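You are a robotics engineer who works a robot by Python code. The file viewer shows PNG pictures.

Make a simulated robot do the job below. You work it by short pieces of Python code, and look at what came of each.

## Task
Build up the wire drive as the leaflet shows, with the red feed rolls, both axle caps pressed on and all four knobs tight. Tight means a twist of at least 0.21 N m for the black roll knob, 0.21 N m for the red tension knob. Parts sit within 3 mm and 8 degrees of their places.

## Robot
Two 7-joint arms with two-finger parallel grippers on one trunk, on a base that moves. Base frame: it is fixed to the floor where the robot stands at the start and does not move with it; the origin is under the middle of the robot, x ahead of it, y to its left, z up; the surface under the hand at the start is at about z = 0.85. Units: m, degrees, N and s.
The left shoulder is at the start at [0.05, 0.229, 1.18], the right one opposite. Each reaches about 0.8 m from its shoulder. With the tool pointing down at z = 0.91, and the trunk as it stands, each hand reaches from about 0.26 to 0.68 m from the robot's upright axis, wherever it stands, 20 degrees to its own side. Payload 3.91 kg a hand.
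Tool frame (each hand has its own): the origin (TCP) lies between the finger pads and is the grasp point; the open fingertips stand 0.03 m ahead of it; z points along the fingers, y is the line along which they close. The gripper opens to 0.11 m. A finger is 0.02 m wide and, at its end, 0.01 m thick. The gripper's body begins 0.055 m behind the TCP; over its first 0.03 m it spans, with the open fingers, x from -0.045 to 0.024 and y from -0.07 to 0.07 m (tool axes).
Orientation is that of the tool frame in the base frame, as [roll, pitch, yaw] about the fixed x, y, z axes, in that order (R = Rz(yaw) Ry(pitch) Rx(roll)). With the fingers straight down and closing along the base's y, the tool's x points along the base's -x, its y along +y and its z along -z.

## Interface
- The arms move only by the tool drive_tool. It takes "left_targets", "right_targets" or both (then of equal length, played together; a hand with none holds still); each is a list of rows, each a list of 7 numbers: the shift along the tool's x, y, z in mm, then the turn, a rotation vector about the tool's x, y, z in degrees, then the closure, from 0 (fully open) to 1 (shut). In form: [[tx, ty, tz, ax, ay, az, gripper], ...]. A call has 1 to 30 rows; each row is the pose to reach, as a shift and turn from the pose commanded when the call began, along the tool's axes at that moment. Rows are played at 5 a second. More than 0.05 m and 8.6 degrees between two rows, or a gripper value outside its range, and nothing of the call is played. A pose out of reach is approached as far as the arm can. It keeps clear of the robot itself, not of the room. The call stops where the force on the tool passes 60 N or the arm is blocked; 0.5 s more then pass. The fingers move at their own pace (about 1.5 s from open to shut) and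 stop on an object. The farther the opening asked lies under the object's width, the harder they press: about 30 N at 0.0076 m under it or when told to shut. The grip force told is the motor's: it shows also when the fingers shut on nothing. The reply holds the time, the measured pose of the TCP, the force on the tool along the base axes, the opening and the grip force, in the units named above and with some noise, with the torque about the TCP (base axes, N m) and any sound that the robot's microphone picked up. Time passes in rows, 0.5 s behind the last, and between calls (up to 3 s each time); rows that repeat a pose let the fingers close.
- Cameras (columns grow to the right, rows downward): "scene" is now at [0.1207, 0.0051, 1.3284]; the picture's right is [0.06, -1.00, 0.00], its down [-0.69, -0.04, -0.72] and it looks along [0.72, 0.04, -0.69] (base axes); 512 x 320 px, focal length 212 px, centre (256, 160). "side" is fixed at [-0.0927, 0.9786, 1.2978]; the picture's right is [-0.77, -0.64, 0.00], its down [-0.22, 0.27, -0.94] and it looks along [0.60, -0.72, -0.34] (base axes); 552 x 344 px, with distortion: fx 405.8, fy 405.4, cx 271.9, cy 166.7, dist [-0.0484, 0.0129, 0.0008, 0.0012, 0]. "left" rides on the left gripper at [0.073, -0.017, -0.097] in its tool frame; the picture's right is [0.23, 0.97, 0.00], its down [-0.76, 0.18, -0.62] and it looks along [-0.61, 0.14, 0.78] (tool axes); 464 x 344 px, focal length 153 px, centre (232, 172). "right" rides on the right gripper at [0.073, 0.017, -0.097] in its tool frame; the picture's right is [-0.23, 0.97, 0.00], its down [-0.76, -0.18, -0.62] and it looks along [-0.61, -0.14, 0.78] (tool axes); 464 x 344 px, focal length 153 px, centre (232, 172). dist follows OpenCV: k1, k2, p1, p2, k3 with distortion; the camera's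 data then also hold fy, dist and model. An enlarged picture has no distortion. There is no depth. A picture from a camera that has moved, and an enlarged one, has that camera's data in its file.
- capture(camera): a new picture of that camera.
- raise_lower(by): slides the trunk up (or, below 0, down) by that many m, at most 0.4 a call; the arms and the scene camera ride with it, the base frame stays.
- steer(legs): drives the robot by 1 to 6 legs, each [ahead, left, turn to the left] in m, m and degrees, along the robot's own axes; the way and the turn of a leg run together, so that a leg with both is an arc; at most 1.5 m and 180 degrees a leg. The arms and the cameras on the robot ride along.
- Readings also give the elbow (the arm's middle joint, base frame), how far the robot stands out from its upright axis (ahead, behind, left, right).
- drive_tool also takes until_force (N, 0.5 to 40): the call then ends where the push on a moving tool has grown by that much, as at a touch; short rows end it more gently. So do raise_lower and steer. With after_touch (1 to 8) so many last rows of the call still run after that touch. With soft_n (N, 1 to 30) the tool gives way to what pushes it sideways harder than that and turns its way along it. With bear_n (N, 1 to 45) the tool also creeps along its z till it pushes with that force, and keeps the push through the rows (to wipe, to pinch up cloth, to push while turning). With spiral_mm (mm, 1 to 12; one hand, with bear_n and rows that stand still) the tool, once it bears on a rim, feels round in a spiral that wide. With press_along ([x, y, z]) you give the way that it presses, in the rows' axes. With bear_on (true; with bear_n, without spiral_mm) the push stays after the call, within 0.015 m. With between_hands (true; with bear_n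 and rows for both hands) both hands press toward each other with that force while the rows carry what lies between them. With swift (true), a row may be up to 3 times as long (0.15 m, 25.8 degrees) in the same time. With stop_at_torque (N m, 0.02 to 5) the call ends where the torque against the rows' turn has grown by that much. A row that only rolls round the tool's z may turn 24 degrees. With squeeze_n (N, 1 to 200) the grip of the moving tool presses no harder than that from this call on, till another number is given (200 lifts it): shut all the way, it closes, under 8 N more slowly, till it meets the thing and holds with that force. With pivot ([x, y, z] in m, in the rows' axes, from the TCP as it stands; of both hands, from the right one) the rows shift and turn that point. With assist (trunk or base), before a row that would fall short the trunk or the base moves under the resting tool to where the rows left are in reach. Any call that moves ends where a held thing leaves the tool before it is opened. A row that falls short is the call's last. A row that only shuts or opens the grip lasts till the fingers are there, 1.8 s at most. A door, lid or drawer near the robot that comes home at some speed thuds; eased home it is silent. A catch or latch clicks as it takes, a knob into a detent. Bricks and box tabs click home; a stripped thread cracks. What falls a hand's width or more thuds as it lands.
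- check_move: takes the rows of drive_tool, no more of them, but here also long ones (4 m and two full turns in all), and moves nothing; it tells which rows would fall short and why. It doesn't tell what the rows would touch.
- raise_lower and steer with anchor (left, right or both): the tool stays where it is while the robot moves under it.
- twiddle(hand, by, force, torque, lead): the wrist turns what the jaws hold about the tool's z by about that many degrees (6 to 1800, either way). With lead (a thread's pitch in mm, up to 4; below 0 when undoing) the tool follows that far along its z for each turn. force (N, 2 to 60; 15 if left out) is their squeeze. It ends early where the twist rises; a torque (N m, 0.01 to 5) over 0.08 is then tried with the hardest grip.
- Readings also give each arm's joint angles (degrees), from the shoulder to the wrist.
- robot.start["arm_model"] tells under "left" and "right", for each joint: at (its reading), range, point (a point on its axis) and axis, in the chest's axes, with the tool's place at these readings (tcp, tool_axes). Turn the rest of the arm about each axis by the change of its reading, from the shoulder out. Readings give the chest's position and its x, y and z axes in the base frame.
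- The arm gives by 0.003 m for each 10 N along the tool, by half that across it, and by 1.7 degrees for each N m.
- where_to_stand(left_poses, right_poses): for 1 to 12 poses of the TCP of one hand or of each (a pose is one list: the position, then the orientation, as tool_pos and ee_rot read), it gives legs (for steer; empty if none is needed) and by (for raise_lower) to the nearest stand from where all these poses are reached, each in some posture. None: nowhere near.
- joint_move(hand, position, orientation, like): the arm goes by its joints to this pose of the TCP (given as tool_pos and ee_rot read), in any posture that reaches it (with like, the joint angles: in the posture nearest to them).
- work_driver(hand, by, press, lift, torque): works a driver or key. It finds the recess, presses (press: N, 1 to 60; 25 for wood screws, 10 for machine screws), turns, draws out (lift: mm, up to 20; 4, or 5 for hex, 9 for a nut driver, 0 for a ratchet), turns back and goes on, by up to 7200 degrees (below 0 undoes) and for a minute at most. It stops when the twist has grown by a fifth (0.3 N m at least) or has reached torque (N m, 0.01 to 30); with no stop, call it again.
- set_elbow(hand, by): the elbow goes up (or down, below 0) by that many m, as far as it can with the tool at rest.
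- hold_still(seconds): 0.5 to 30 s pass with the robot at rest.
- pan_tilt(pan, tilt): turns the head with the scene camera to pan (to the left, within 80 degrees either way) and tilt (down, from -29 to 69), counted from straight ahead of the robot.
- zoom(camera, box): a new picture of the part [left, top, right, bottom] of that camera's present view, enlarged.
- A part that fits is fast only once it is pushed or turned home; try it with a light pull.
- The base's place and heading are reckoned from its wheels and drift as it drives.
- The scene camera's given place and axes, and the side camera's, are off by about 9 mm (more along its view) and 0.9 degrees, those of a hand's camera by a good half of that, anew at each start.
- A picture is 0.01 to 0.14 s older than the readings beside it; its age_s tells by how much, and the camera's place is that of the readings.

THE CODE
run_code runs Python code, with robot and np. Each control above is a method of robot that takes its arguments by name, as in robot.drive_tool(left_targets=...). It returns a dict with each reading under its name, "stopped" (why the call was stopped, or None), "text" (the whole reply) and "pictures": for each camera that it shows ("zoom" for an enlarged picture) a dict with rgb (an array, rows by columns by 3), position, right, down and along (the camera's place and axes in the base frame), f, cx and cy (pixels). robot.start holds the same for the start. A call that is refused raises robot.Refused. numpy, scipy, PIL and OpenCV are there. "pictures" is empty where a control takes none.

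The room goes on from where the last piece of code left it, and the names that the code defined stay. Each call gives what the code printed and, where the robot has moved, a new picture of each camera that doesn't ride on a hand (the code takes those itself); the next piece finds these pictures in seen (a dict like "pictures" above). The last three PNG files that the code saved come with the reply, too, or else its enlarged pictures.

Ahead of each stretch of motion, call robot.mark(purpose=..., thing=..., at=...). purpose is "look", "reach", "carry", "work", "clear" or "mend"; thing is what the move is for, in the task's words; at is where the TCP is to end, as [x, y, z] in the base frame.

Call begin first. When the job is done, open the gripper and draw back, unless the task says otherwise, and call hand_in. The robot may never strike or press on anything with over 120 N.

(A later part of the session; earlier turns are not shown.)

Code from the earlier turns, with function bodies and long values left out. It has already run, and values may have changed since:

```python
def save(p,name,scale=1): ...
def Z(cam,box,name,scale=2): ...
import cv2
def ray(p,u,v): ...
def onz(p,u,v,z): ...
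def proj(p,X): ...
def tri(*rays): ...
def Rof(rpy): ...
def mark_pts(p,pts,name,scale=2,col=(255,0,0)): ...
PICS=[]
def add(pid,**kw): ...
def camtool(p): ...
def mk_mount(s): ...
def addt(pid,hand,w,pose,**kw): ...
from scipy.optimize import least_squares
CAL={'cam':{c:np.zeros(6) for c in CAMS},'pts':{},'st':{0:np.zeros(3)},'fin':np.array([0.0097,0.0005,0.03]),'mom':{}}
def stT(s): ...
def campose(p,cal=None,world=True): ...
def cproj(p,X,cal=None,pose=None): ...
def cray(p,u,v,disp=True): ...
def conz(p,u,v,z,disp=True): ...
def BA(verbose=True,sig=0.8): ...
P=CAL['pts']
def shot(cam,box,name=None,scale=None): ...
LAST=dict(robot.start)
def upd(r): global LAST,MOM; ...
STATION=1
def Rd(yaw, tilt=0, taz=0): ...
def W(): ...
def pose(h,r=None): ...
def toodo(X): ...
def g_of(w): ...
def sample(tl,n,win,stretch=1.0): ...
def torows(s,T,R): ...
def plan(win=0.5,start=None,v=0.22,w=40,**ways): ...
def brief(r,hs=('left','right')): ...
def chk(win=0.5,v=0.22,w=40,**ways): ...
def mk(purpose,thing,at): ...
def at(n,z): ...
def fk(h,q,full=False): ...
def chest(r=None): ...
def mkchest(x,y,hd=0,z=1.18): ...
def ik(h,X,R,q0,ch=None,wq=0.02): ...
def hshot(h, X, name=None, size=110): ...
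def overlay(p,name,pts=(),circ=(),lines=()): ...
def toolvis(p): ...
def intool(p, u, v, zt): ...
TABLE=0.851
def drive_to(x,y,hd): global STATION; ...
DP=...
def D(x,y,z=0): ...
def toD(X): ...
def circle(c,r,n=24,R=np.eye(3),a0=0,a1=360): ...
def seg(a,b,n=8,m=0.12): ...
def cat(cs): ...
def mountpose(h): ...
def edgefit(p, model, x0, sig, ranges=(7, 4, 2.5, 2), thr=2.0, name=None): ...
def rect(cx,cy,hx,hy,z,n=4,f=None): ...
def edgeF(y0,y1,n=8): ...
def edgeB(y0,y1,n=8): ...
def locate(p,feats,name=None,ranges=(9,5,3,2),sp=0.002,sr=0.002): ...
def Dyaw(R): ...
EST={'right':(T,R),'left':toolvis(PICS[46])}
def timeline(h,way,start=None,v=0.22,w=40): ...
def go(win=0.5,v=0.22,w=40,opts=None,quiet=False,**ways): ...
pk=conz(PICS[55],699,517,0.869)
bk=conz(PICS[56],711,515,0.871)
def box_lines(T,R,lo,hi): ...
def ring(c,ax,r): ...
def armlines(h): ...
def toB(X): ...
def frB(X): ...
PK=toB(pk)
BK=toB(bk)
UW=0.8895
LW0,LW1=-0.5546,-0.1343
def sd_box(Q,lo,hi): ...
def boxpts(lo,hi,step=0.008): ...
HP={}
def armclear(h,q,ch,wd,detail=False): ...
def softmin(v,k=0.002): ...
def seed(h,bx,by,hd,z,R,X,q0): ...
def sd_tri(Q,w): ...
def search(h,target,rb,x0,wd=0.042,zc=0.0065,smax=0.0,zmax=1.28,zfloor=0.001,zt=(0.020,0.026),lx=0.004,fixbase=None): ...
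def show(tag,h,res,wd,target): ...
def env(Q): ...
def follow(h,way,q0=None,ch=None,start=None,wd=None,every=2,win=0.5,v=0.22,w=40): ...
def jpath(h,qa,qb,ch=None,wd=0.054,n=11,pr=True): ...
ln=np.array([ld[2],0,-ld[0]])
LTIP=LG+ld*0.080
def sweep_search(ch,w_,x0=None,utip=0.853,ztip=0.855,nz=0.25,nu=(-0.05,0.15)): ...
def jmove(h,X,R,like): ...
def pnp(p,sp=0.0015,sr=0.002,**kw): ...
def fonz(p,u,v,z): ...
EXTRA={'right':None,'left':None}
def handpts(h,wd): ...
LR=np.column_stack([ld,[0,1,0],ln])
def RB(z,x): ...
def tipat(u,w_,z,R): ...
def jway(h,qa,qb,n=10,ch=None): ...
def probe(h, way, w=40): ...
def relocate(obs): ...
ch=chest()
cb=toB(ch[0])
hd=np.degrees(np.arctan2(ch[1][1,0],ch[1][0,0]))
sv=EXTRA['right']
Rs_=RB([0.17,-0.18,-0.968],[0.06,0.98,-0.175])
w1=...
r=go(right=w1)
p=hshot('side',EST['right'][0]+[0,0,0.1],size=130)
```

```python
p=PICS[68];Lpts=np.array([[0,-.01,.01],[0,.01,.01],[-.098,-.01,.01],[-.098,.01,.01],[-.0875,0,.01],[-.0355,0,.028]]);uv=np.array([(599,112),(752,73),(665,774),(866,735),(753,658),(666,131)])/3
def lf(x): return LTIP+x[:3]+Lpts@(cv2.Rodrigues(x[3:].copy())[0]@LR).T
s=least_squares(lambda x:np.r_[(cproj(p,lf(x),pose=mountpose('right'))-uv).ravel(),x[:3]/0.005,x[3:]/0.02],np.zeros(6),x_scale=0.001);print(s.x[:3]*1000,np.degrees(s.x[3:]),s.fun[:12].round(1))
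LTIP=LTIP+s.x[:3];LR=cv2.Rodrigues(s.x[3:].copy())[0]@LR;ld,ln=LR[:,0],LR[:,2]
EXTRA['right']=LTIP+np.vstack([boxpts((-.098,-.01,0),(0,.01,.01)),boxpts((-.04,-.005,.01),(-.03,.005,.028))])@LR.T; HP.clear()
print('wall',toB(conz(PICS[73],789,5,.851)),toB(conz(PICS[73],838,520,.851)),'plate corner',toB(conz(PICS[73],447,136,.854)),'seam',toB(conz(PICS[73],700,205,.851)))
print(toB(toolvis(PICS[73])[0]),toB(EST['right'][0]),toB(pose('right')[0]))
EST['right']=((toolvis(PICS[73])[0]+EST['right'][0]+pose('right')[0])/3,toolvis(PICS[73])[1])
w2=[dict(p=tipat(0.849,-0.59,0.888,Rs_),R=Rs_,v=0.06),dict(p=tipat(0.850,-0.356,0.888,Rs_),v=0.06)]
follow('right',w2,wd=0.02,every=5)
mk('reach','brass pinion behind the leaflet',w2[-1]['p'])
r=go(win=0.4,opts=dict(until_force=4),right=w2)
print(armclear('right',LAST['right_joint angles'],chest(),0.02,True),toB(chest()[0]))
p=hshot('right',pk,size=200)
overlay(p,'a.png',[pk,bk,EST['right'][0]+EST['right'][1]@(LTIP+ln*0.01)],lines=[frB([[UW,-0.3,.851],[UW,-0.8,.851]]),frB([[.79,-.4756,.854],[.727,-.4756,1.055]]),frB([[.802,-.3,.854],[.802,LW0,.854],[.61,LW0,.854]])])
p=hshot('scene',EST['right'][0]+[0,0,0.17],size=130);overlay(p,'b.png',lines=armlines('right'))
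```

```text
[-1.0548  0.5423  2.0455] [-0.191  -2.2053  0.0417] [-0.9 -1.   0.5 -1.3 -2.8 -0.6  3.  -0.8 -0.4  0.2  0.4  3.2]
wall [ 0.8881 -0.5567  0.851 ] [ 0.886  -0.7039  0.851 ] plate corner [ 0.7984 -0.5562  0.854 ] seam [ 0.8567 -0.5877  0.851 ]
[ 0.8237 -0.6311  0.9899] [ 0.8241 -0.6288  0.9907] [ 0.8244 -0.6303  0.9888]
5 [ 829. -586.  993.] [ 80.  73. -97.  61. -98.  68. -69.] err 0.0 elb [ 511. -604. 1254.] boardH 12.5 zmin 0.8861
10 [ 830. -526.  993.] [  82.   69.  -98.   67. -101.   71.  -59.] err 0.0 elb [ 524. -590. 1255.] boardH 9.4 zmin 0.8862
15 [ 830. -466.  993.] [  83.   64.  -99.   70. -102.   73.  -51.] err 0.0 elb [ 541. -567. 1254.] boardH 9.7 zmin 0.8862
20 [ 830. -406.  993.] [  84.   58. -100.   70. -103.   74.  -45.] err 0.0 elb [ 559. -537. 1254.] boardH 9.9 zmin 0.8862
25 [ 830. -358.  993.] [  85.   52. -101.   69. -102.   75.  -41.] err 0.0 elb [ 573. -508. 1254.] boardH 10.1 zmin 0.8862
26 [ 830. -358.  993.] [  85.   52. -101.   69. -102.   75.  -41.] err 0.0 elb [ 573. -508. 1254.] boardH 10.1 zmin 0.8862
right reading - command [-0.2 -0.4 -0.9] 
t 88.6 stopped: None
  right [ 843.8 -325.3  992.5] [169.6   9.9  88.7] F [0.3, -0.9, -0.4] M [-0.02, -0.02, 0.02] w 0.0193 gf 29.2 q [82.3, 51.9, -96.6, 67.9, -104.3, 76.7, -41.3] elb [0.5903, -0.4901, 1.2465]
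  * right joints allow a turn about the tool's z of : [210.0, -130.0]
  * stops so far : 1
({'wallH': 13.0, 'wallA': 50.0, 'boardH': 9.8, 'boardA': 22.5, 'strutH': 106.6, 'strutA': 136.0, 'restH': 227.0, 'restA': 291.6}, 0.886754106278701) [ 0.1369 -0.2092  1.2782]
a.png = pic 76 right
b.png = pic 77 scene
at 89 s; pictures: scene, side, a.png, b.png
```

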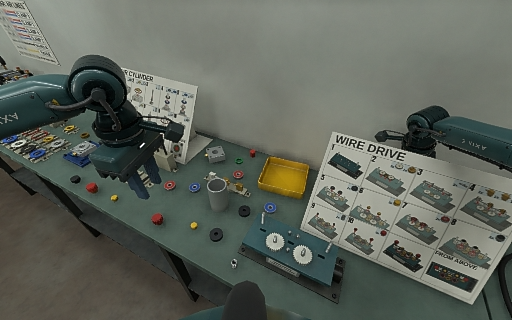

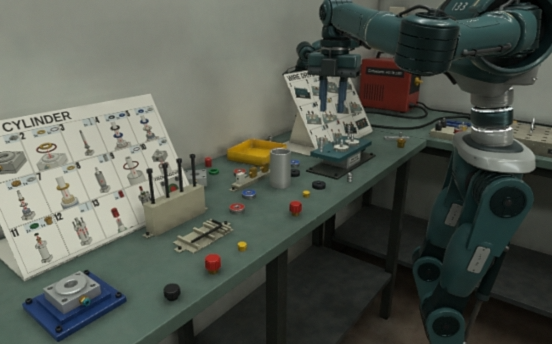

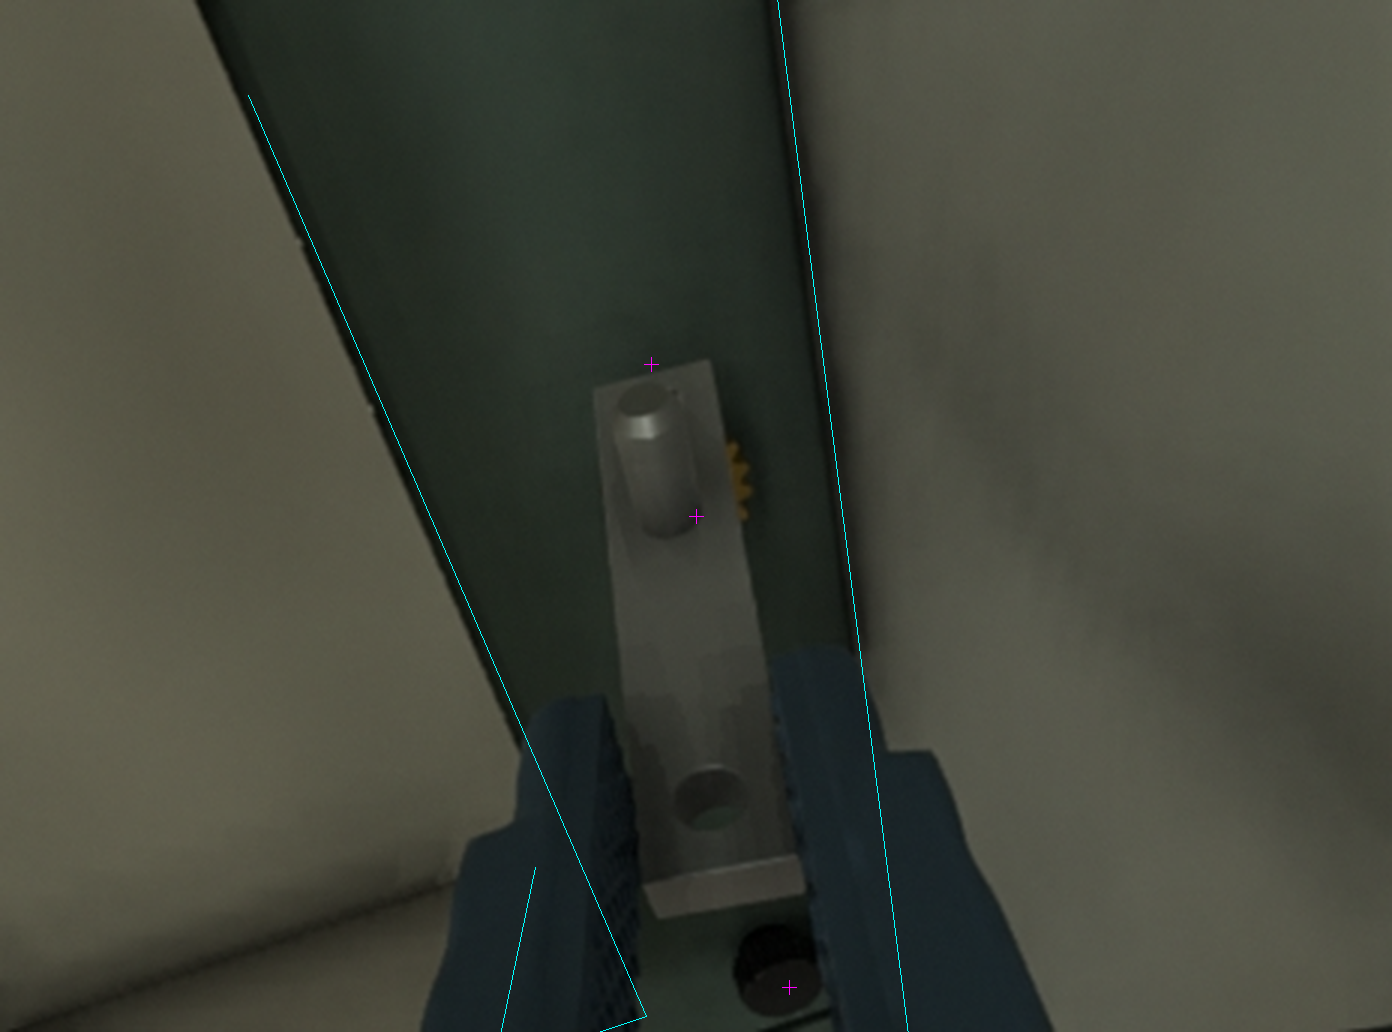

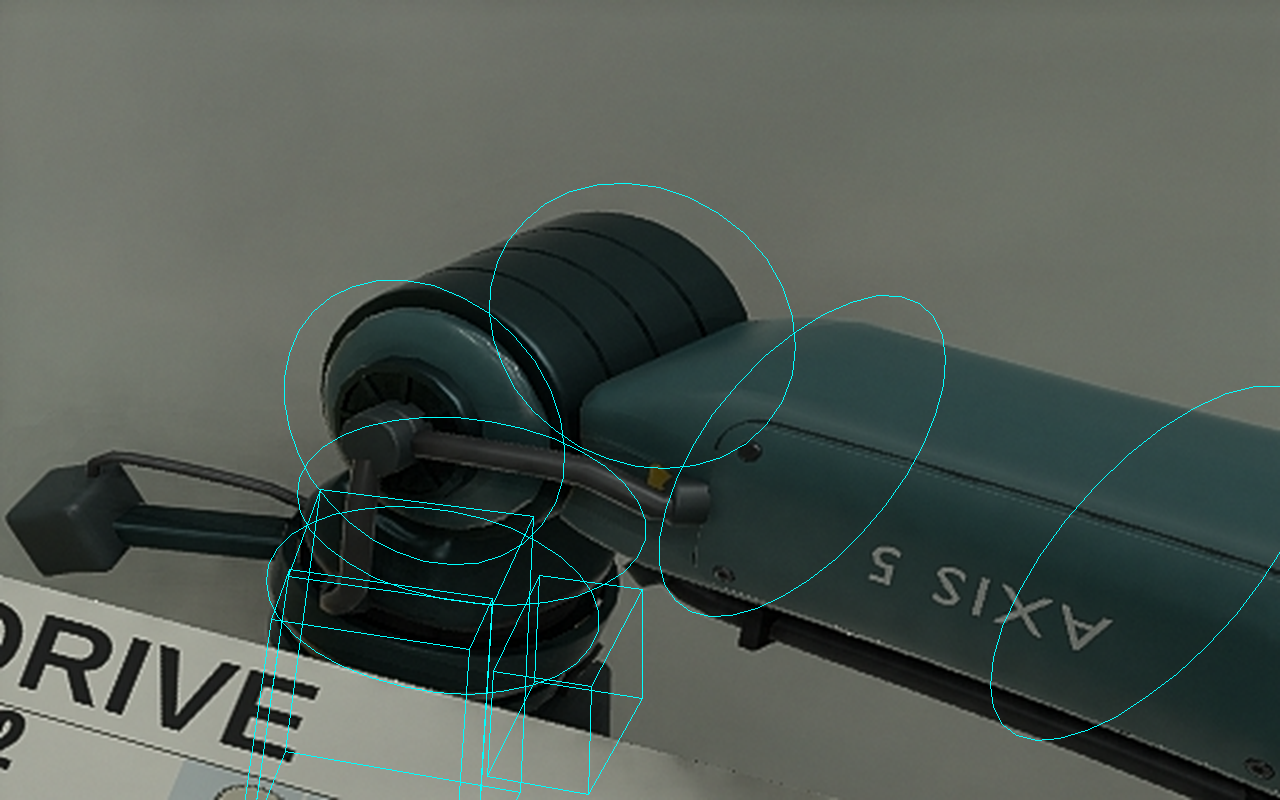

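```python
p=PICS[76];Tv,Rv=toolvis(p)
edge=toB(conz(p,753,490,0.861));kn=toB(conz(p,780,990,0.871));wl=toB(conz(p,790,250,.851))
print('pinion edge',edge,'knob',kn,'wall',wl,'tool',toB(Tv),toB(EST['right'][0]),'strut',toB(conz(p,452,878,.854)))
du=np.mean([edge[0]-0.0157-PK[0],kn[0]-BK[0],wl[0]-UW]);dw=kn[1]-BK[1];print(du,dw)
EST['right']=(Tv-frB([du,dw,0]),Rv);print('tip',toB(EST['right'][0]+Rv@LTIP))
Ra=RB([0.175,-0.18,-0.968],[0.11,0.98,-0.175]);Rb=RB([0.155,-0.18,-0.968],[0.11,0.98,-0.175]);print(toB(Ra@ln),toB(Rb@ln))
w3=[dict(p=tipat(0.854,-0.358,0.856,Ra),R=Ra,v=0.04),dict(p=tipat(0.8535,-0.372,0.856,Ra),v=0.03),dict(p=tipat(0.850,-0.481,0.856,Rb),R=Rb,v=0.04)]
qq,_=follow('right',w3,wd=0.02,every=5,win=0.3);print(armclear('right',qq,chest(),0.02,True))
```

```text
pinion edge [ 0.8682 -0.3881  0.861 ] knob [ 0.8456 -0.5418  0.871 ] wall [ 0.8857 -0.3498  0.851 ] tool [ 0.8302 -0.3591  0.9948] [ 0.8303 -0.3584  0.9934] strut [ 0.7675 -0.4692  0.854 ]
-0.002770560499488169 0.0004426707272843222
tip [ 0.8524 -0.3571  0.8894]
[0.0308 0.9739 0.2247] [0.0389 0.9738 0.2241]
5 [ 833. -361.  962.] [  79.   50.  -97.   65. -105.   73.  -39.] err 0.0 elb [ 571. -501. 1235.] boardA 9.0 zmin 0.8551
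10 [ 832. -396.  961.] [  79.   55.  -97.   66. -104.   71.  -42.] err 0.0 elb [ 562. -522. 1237.] boardA 8.7 zmin 0.8541
15 [ 831. -436.  961.] [  78.   59.  -97.   66. -103.   70.  -46.] err 0.0 elb [ 552. -543. 1239.] boardA 10.1 zmin 0.8542
20 [ 831. -476.  961.] [  78.   63.  -97.   65. -102.   69.  -51.] err 0.0 elb [ 542. -561. 1241.] wallH 10.7 zmin 0.8543
22 [ 831. -483.  962.] [  78.   63.  -97.   65. -102.   69.  -52.] err 0.0 elb [ 540. -563. 1242.] wallH 10.7 zmin 0.8543
({'wallH': 10.7, 'wallA': 49.1, 'boardH': 24.1, 'boardA': 11.8, 'strutH': 24.3, 'strutA': 69.5, 'restH': 271.7, 'restA': 309.2}, 0.8542668147217073)
at 89 s; pictures: none, as the robot has not moved
```

```python
mk('work','brass pinion, raked along the wall with the lever',w3[-1]['p'])
r=go(win=0.3,opts=dict(until_force=5),right=w3)
print(armclear('right',LAST['right_joint angles'],chest(),0.02,True),toB(chest()[0]))
tgt=frB([0.849,-0.497,0.861])
p=hshot('right',tgt,size=160)
overlay(p,'a.png',[bk,EST['right'][0]+EST['right'][1]@(LTIP+ln*0.01)],circ=[(tgt,0.0157)],lines=[frB([[UW,-0.42,.851],[UW,-0.8,.851]]),frB([[.802,-.42,.854],[.802,LW0,.854],[.7,LW0,.854]])])
```

```text
right reading - command [-1.2  0.3 -3.1] 
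t 95.4 stopped: None
  right [ 848.3 -449.4  958.4] [170.   10.   86.2] F [0.6, -0.1, -1.0] M [0.01, 0.04, -0.01] w 0.0193 gf 30.3 q [76.5, 63.5, -95.8, 65.3, -102.8, 68.9, -51.5] elb [0.5573, -0.5456, 1.2393]
  * right joints allow a turn about the tool's z of : [220.0, -120.0]
  * stops so far : 1
({'wallH': 13.2, 'wallA': 51.7, 'boardH': 22.9, 'boardA': 8.3, 'strutH': 21.4, 'strutA': 66.3, 'restH': 269.7, 'restA': 306.5}, 0.8524010586078284) [ 0.1368 -0.2092  1.2782]
a.png = pic 78 right
at 95 s; pictures: scene, side, a.png
```

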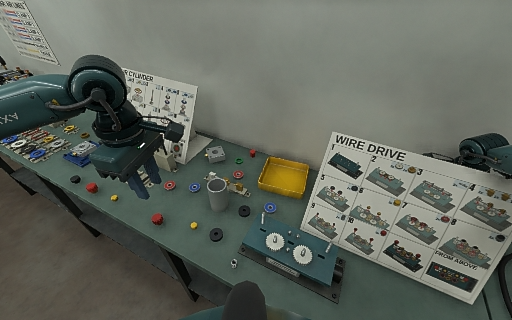

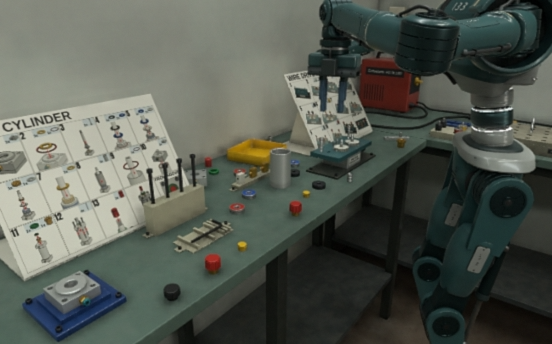

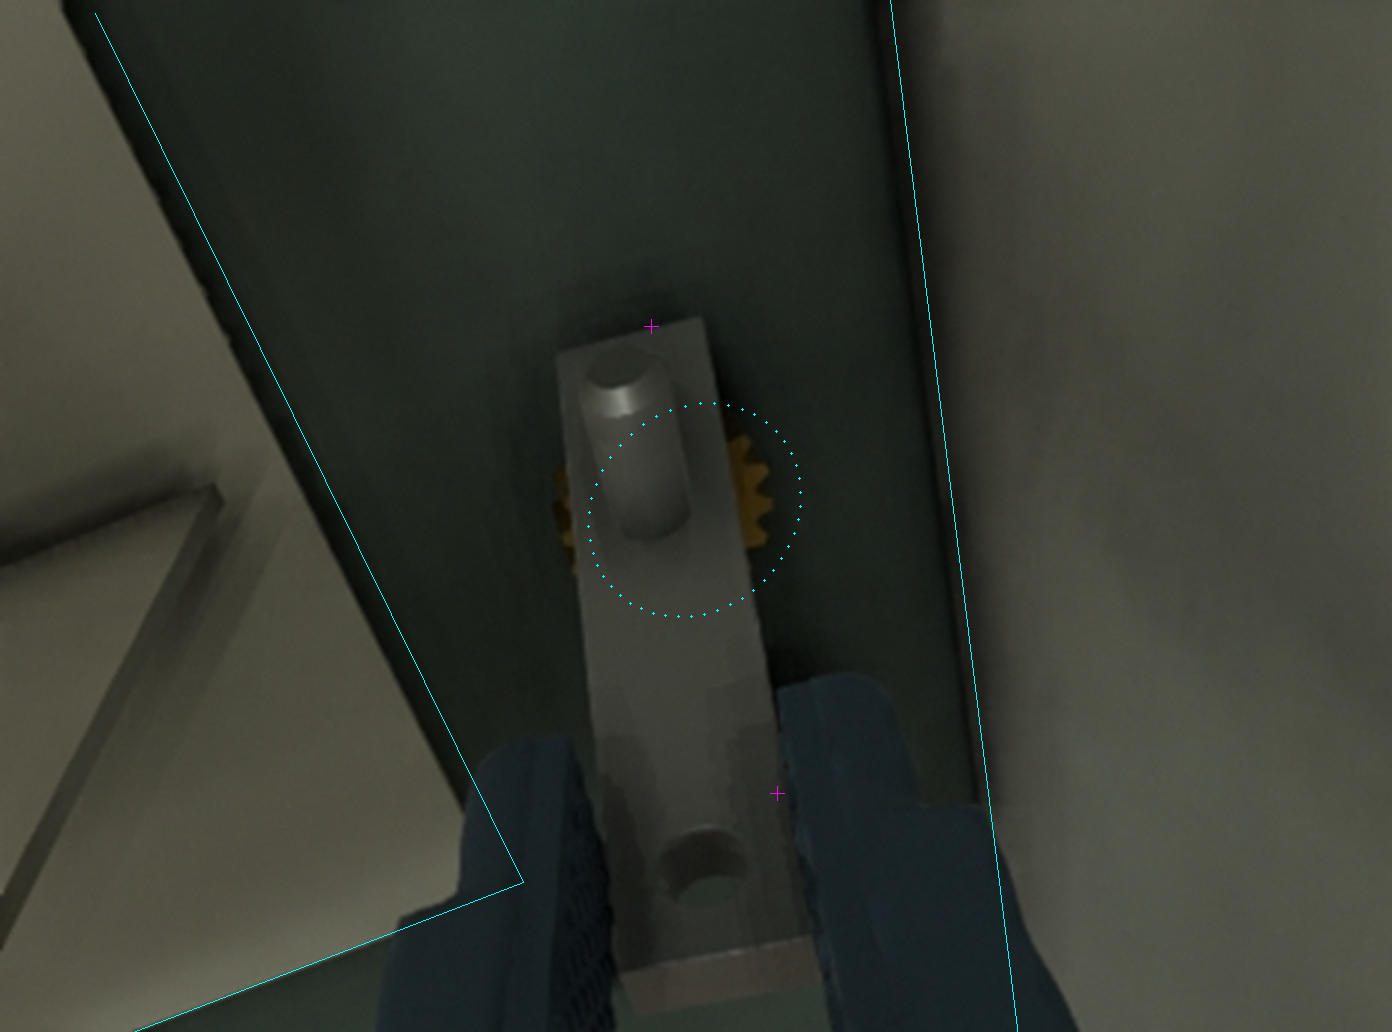

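```python
P['pk']=frB([0.8475,-0.497,0.869])
Rl=Rd(92.3,65,92.3); print(toB(Rl@ld),toB(Rl@ln))
Xl=frB([0.53,-0.385,TABLE+0.0016])-Rl@np.array([-0.01,0,0.03])
w4=[dict(p=tipat(0.850,-0.478,0.89,Ra),R=Ra,v=0.06),dict(p=tipat(0.848,-0.60,0.892,Rs_),R=Rs_,v=0.1),dict(p=tipat(0.83,-0.675,0.90,Rs_),v=0.12),dict(p=tipat(0.76,-0.70,0.93,Rs_),v=0.15),dict(p=tipat(0.64,-0.66,0.95,Rs_),R=Rd(92,5,92),v=0.2)]
q4,e4=follow('right',w4,wd=0.02,every=3)
w5=[dict(p=frB([0.55,-0.53,1.01]),R=Rd(92,35,92)),dict(p=Xl+[0,0,0.06],R=Rl),dict(p=Xl+[0,0,0.012],v=0.08)]
q5,e5=follow('right',w5,q4,None,e4,wd=0.02,every=2)
chk(right=w4+w5);
```

```text
[ 0.0032  0.9993 -0.0385] [-0.0007  0.0385  0.9993]
3 [ 830. -481.  982.] [  78.   65.  -94.   68. -104.   72.  -51.] err 0.0 elb [ 535. -571. 1246.] boardH 11.8 zmin 0.8752
6 [ 829. -519.  996.] [  78.   69.  -93.   67. -103.   72.  -57.] err 0.0 elb [ 523. -588. 1251.] boardH 6.9 zmin 0.8888
9 [ 828. -579.  997.] [  77.   73.  -92.   62. -100.   70.  -67.] err 0.0 elb [ 510. -603. 1253.] boardH 10.6 zmin 0.8898
12 [ 818. -645. 1002.] [ 76.  77. -91.  57. -97.  68. -78.] err 0.0 elb [ 494. -620. 1257.] wallH 25.3 zmin 0.8947
15 [ 768. -692. 1023.] [ 78.  89. -91.  67. -97.  68. -80.] err 0.0 elb [ 442. -659. 1272.] boardH 16.4 zmin 0.9162
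18 [ 668. -678. 1047.] [ 79. 106. -90.  87. -88.  75. -81.] err 0.0 elb [ 360. -693. 1291.] boardH 76.4 zmin 0.9416
21 [ 620. -662. 1055.] [ 78. 113. -90.  94. -81.  79. -83.] err 0.0 elb [ 325. -699. 1299.] boardH 75.2 zmin 0.9526
2 [ 606. -635. 1046.] [ 79. 115. -92.  98. -76.  75. -83.] err 0.0 elb [ 314. -700. 1299.] boardH 51.9 zmin 0.9472
4 [ 569. -565. 1022.] [  77.  119. -100.  107.  -61.   64.  -87.] err 0.0 elb [ 294. -701. 1303.] boardH 66.7 zmin 0.9383
6 [ 545. -497.  990.] [  80.  116. -114.  110.  -45.   53.  -99.] err 0.0 elb [ 302. -702. 1291.] boardH 82.3 zmin 0.9277
8 [ 534. -433.  950.] [  97.  109. -142.  107.  -26.   47. -120.] err 0.0 elb [ 337. -697. 1251.] restH 58.3 zmin 0.9137
10 [ 530. -408.  914.] [  83.   91. -146.  101.   12.   46. -153.] err 0.0 elb [ 423. -669. 1261.] restH 31.0 zmin 0.8896
12 [ 530. -408.  888.] [  76.   84. -146.   96.   24.   49. -163.] err 0.0 elb [ 454. -650. 1251.] restH 31.0 zmin 0.8637
14 [ 530. -408.  886.] [  74.   84. -145.   96.   24.   49. -164.] err 0.0 elb [ 456. -649. 1250.] restH 31.0 zmin 0.8616
32 rows: every row is in reach
at 95 s; pictures: scene, side
```

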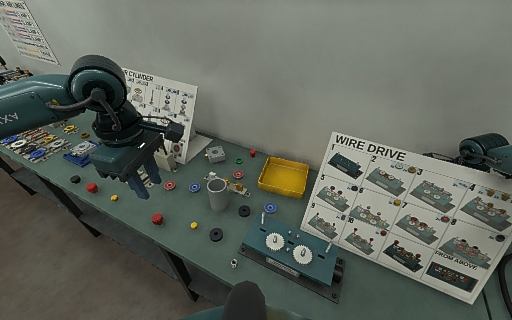

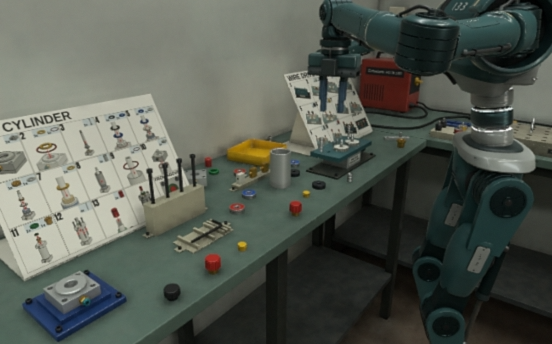

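```python
w4=[dict(p=tipat(0.852,-0.478,0.884,Ra),R=Ra,v=0.06),dict(p=tipat(0.852,-0.60,0.885,Rs_),R=Rs_,v=0.09),dict(p=tipat(0.838,-0.68,0.895,Rs_),v=0.12),dict(p=tipat(0.76,-0.715,0.93,Rs_),v=0.15),dict(p=tipat(0.64,-0.67,0.95,Rs_),R=Rd(92,5,92),v=0.2)]
mk('carry','lever, back onto the bench',Xl)
r=go(right=w4)
if r['stopped'] is None:
    r=go(right=w5)
    p=hshot('right',frB([0.53,-0.33,0.86]),size=200);overlay(p,'a.png',[P[n] for n in DP+['l2s','l2p','bush']])
```

```text
right reading - command [ 0.1  0.3 -0.8] 
t 100.0 stopped: None
  right [ 646.8 -646.7 1054.6] [179.8  -4.8  91.7] F [-0.4, -1.2, -1.3] M [0.0, -0.02, 0.0] w 0.0193 gf 29.5 q [80.2, 113.1, -90.4, 93.1, -81.8, 79.6, -84.2] elb [0.3484, -0.6883, 1.2962]
  * right joints allow a turn about the tool's z of : [260.0, -80.0]
  * stops so far : 1
right reading - command [-1.4  0.2 -2.3] 
t 103.3 stopped: None
  right [ 544.5 -386.3  884. ] [-179.7  -64.6   92.3] F [-0.5, 0.8, -0.1] M [-0.03, 0.0, -0.01] w 0.0193 gf 30.2 q [74.4, 84.1, -144.7, 96.0, 23.1, 48.6, -163.1] elb [0.4784, -0.6354, 1.2465]
  * right joints allow a turn about the tool's z of : [330.0, -10.0]
  * stops so far : 1
a.png = pic 79 right
at 103 s; pictures: scene, side, a.png
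```

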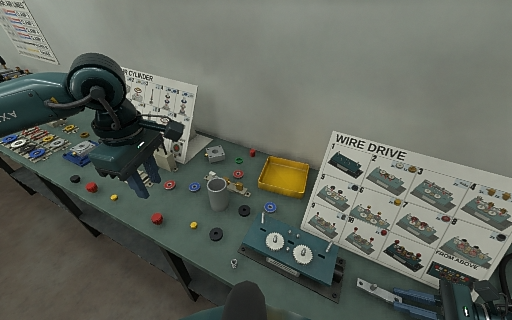

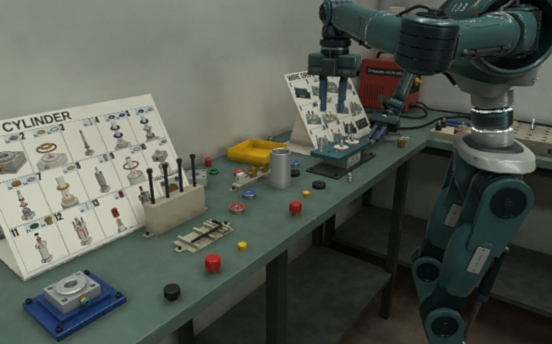

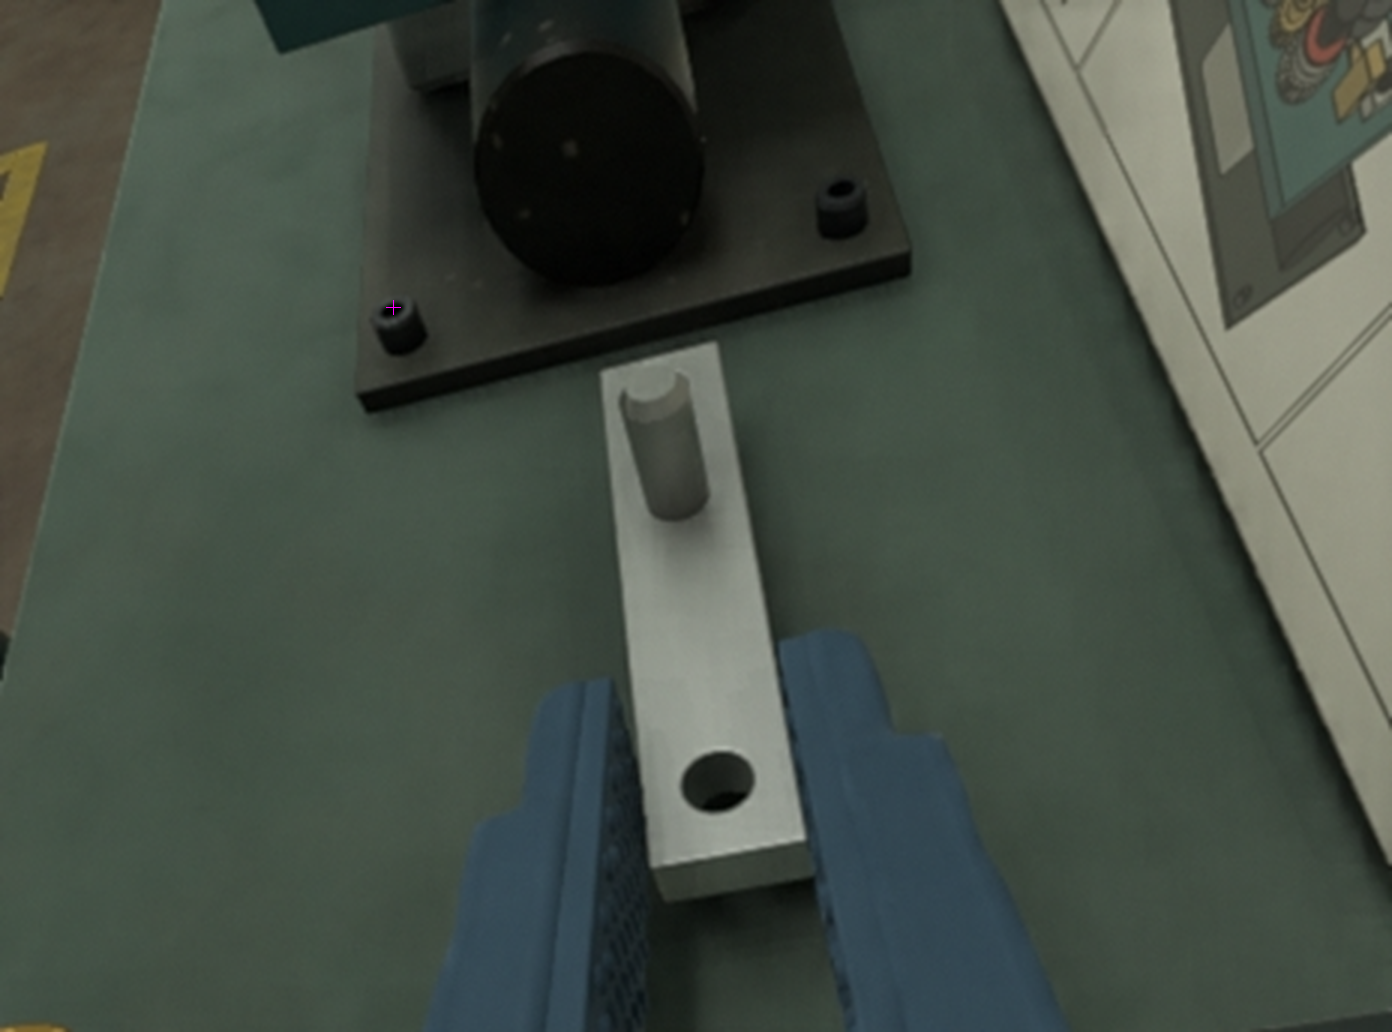

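```python
r=go(win=0.2,opts=dict(until_force=3),right=[dict(p=Xl+[0,0,-0.002],v=0.02)])
EXTRA['right']=None;HP.clear()
Rk=Rd(35+2.3,50,35+2.3);LOW=np.array([-0.01,0,0.03])
def lowat(u,w_,z,R): return frB([u,w_,z])-R@LOW
wk=[dict(w=0.034,t=0.4),dict(d=frB([0,-0.03,0.05]),v=0.12),dict(p=lowat(0.58,-0.55,0.97,Rd(75,55,75)),R=Rd(75,55,75),w=0.046),dict(p=lowat(0.70,-0.625,0.94,Rk),R=Rd(45,50,45)),dict(p=lowat(0.80,-0.59,0.91,Rk),R=Rk,v=0.15)]
qk,ek=follow('right',wk,every=2)
follow('right',[dict(p=lowat(BK[0],BK[1],0.88,Rk),v=0.08),dict(p=lowat(BK[0],BK[1],0.863,Rk),v=0.04)],qk,None,ek,wd=0.046)
chk(right=wk);
```

```text
right reading - command [-2.6  0.7  3.1] (took the reading)
t 104.8 stopped: stopped in row 5 (right hand): the force on the tool changed by as much as was asked; the commanded pose now lies on the row's line, as far along as the tool got
  right [ 543.3 -385.8  875.4] [-179.7  -64.5   92.5] F [0.4, 0.0, 1.0] M [-0.13, -0.05, 0.0] w 0.0193 gf 29.8 q [67.7, 82.5, -139.3, 94.3, 24.7, 49.2, -164.6] elb [0.4843, -0.6343, 1.2441]
  * right joints allow a turn about the tool's z of : [340.0, -10.0]
  * stops so far : 1
  * stopped in row 5 (right hand) : the force on the tool changed by as much as was asked; the commanded pose now lies on the row's line, as far along as the tool got
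2 [ 527. -407.  875.] [  68.   83. -139.   94.   25.   49. -165.] err 0.0 elb [ 459. -645. 1242.] boardH 33.3 zmin 0.8535
4 [ 527. -417.  891.] [  71.   87. -139.   96.   18.   49. -160.] err 0.0 elb [ 441. -658. 1252.] boardH 41.2 zmin 0.8693
6 [ 533. -452.  932.] [  71.   99. -130.  100.    3.   51. -145.] err 0.0 elb [ 388. -684. 1275.] boardH 59.0 zmin 0.9092
8 [ 558. -523.  971.] [  66.  110. -118.   98.   -3.   53. -133.] err 0.0 elb [ 339. -695. 1305.] boardH 59.0 zmin 0.9469
10 [ 598. -581.  989.] [  59.  112. -110.   92.    1.   51. -126.] err 0.0 elb [ 334. -694. 1321.] boardH 36.4 zmin 0.9632
12 [ 656. -617.  975.] [  63.  108. -112.   85.    6.   41. -118.] err 0.0 elb [ 352. -693. 1304.] boardH 26.2 zmin 0.9479
14 [ 713. -625.  959.] [  65.  101. -112.   78.   10.   33. -113.] err 0.0 elb [ 386. -684. 1286.] boardH 39.0 zmin 0.932
16 [ 767. -606.  943.] [  65.   92. -112.   71.   13.   29. -109.] err 0.0 elb [ 427. -666. 1265.] boardH 28.0 zmin 0.9159
18 [ 786. -599.  937.] [  65.   88. -111.   68.   14.   27. -108.] err 0.0 elb [ 442. -657. 1257.] boardH 30.3 zmin 0.9101
2 [ 794. -592.  932.] [  65.   86. -111.   66.   14.   27. -108.] err 0.0 elb [ 450. -652. 1252.] boardH 29.0 zmin 0.9051
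4 [ 815. -571.  919.] [  64.   81. -111.   62.   16.   26. -107.] err 0.0 elb [ 470. -637. 1239.] boardH 30.7 zmin 0.8923
6 [ 833. -554.  906.] [  62.   76. -110.   57.   17.   26. -107.] err 0.0 elb [ 487. -620. 1225.] wallH 13.0 zmin 0.8789
8 [ 835. -552.  892.] [  58.   73. -108.   54.   20.   27. -109.] err 0.0 elb [ 493. -612. 1215.] wallH 11.1 zmin 0.8651
10 [ 835. -552.  890.] [  58.   73. -108.   54.   20.   27. -110.] err 0.0 elb [ 493. -612. 1213.] wallH 11.1 zmin 0.8631
18 rows: every row is in reach
at 105 s; pictures: scene, side
```

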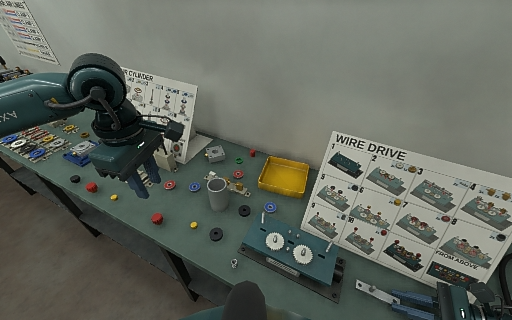

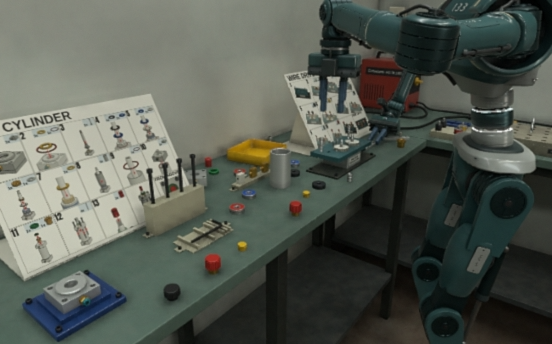

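```python
import inspect
p=shot('scene',[0,0,512,320],'s_full.png')
p=shot('right',[0,0,464,344],'r_full.png')
```

```text
s_full.png = pic 80 scene f 211.8
r_full.png = pic 81 right f 153.1
at 105 s; pictures: s_full.png, r_full.png
```

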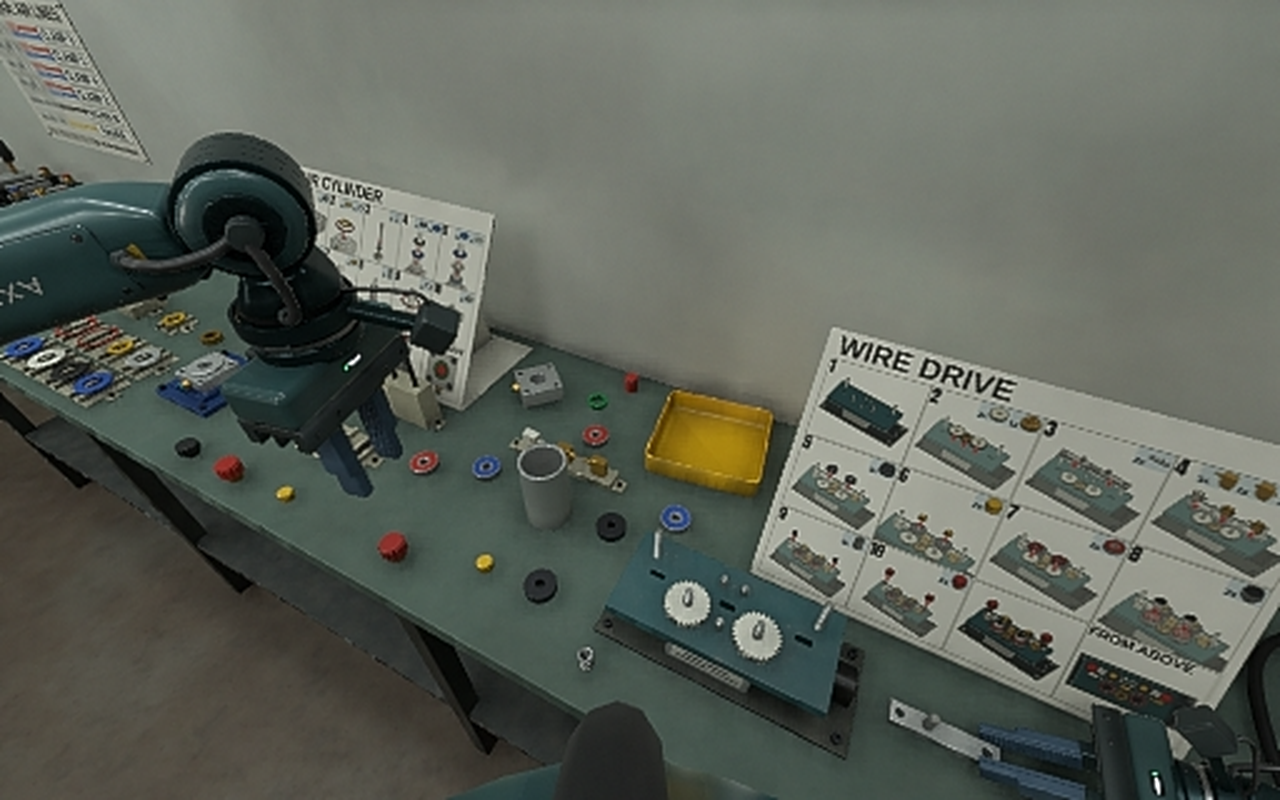

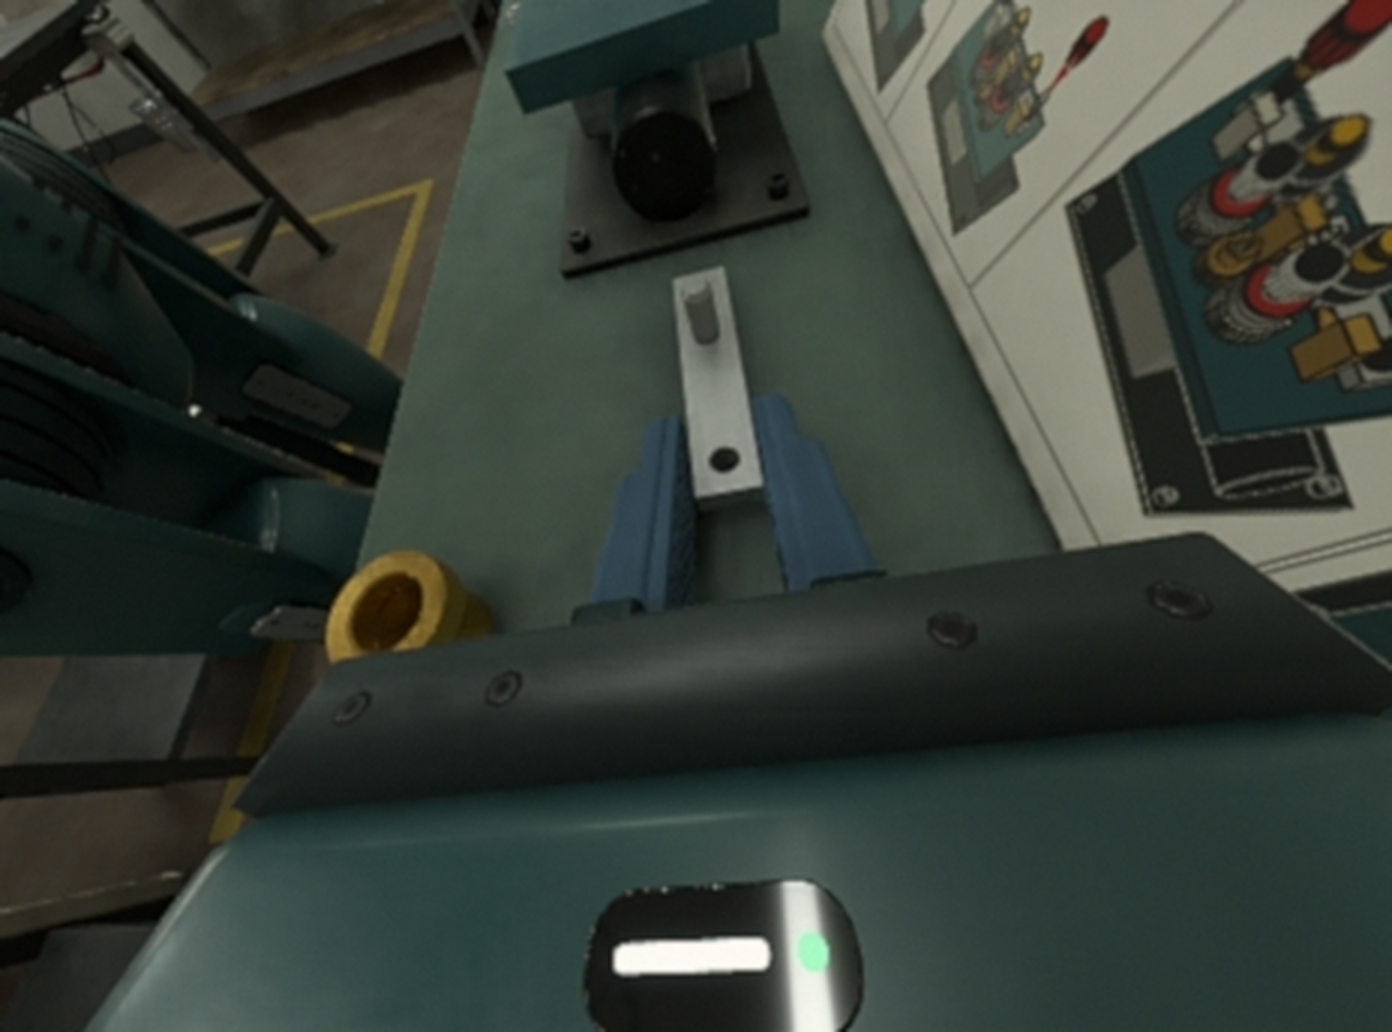

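```python
q,st=follow('right',wk,every=3)
mk('reach','black roll knob',lowat(BK[0],BK[1],0.863,Rk))
r=go(right=wk)
p=shot('right',[0,0,464,344],'r_full.png')
p2=hshot('right',frB([BK[0],BK[1],0.865]),'r_knob.png',size=140)
```

```text
3 [ 527. -409.  878.] [  68.   83. -139.   95.   24.   49. -164.] err 0.0 elb [ 456. -647. 1244.] boardH 34.6 zmin 0.8562
6 [ 533. -452.  932.] [  71.   99. -130.  100.    3.   51. -145.] err 0.0 elb [ 388. -684. 1275.] boardH 59.0 zmin 0.9092
9 [ 574. -557.  987.] [  59.  112. -111.   95.   -0.   53. -130.] err 0.0 elb [ 333. -694. 1322.] boardH 51.0 zmin 0.962
12 [ 656. -617.  975.] [  63.  108. -112.   85.    6.   41. -118.] err 0.0 elb [ 352. -693. 1304.] boardH 26.2 zmin 0.9479
15 [ 740. -616.  951.] [  65.   96. -112.   75.   11.   31. -111.] err 0.0 elb [ 407. -676. 1276.] boardH 35.6 zmin 0.9239
18 [ 786. -599.  937.] [  65.   88. -111.   68.   14.   27. -108.] err 0.0 elb [ 442. -657. 1257.] boardH 30.3 zmin 0.9101
right reading - command [ 0.5 -0.1  0.3] 
t 108.8 stopped: None
  right [ 810.2 -567.7  937.2] [-179.5  -50.3   36.7] F [-0.7, -0.6, -0.8] M [0.01, -0.01, 0.01] w 0.0465 gf 0.1 q [62.0, 87.6, -109.2, 67.2, 15.3, 27.9, -108.8] elb [0.4663, -0.6402, 1.2595]
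  * right joints allow a turn about the tool's z of : [280.0, -60.0]
  * stops so far : 1
r_full.png = pic 82 right f 153.1
r_knob.png = pic 83 right f 507.3
at 109 s; pictures: scene, side, r_full.png, r_knob.png
```

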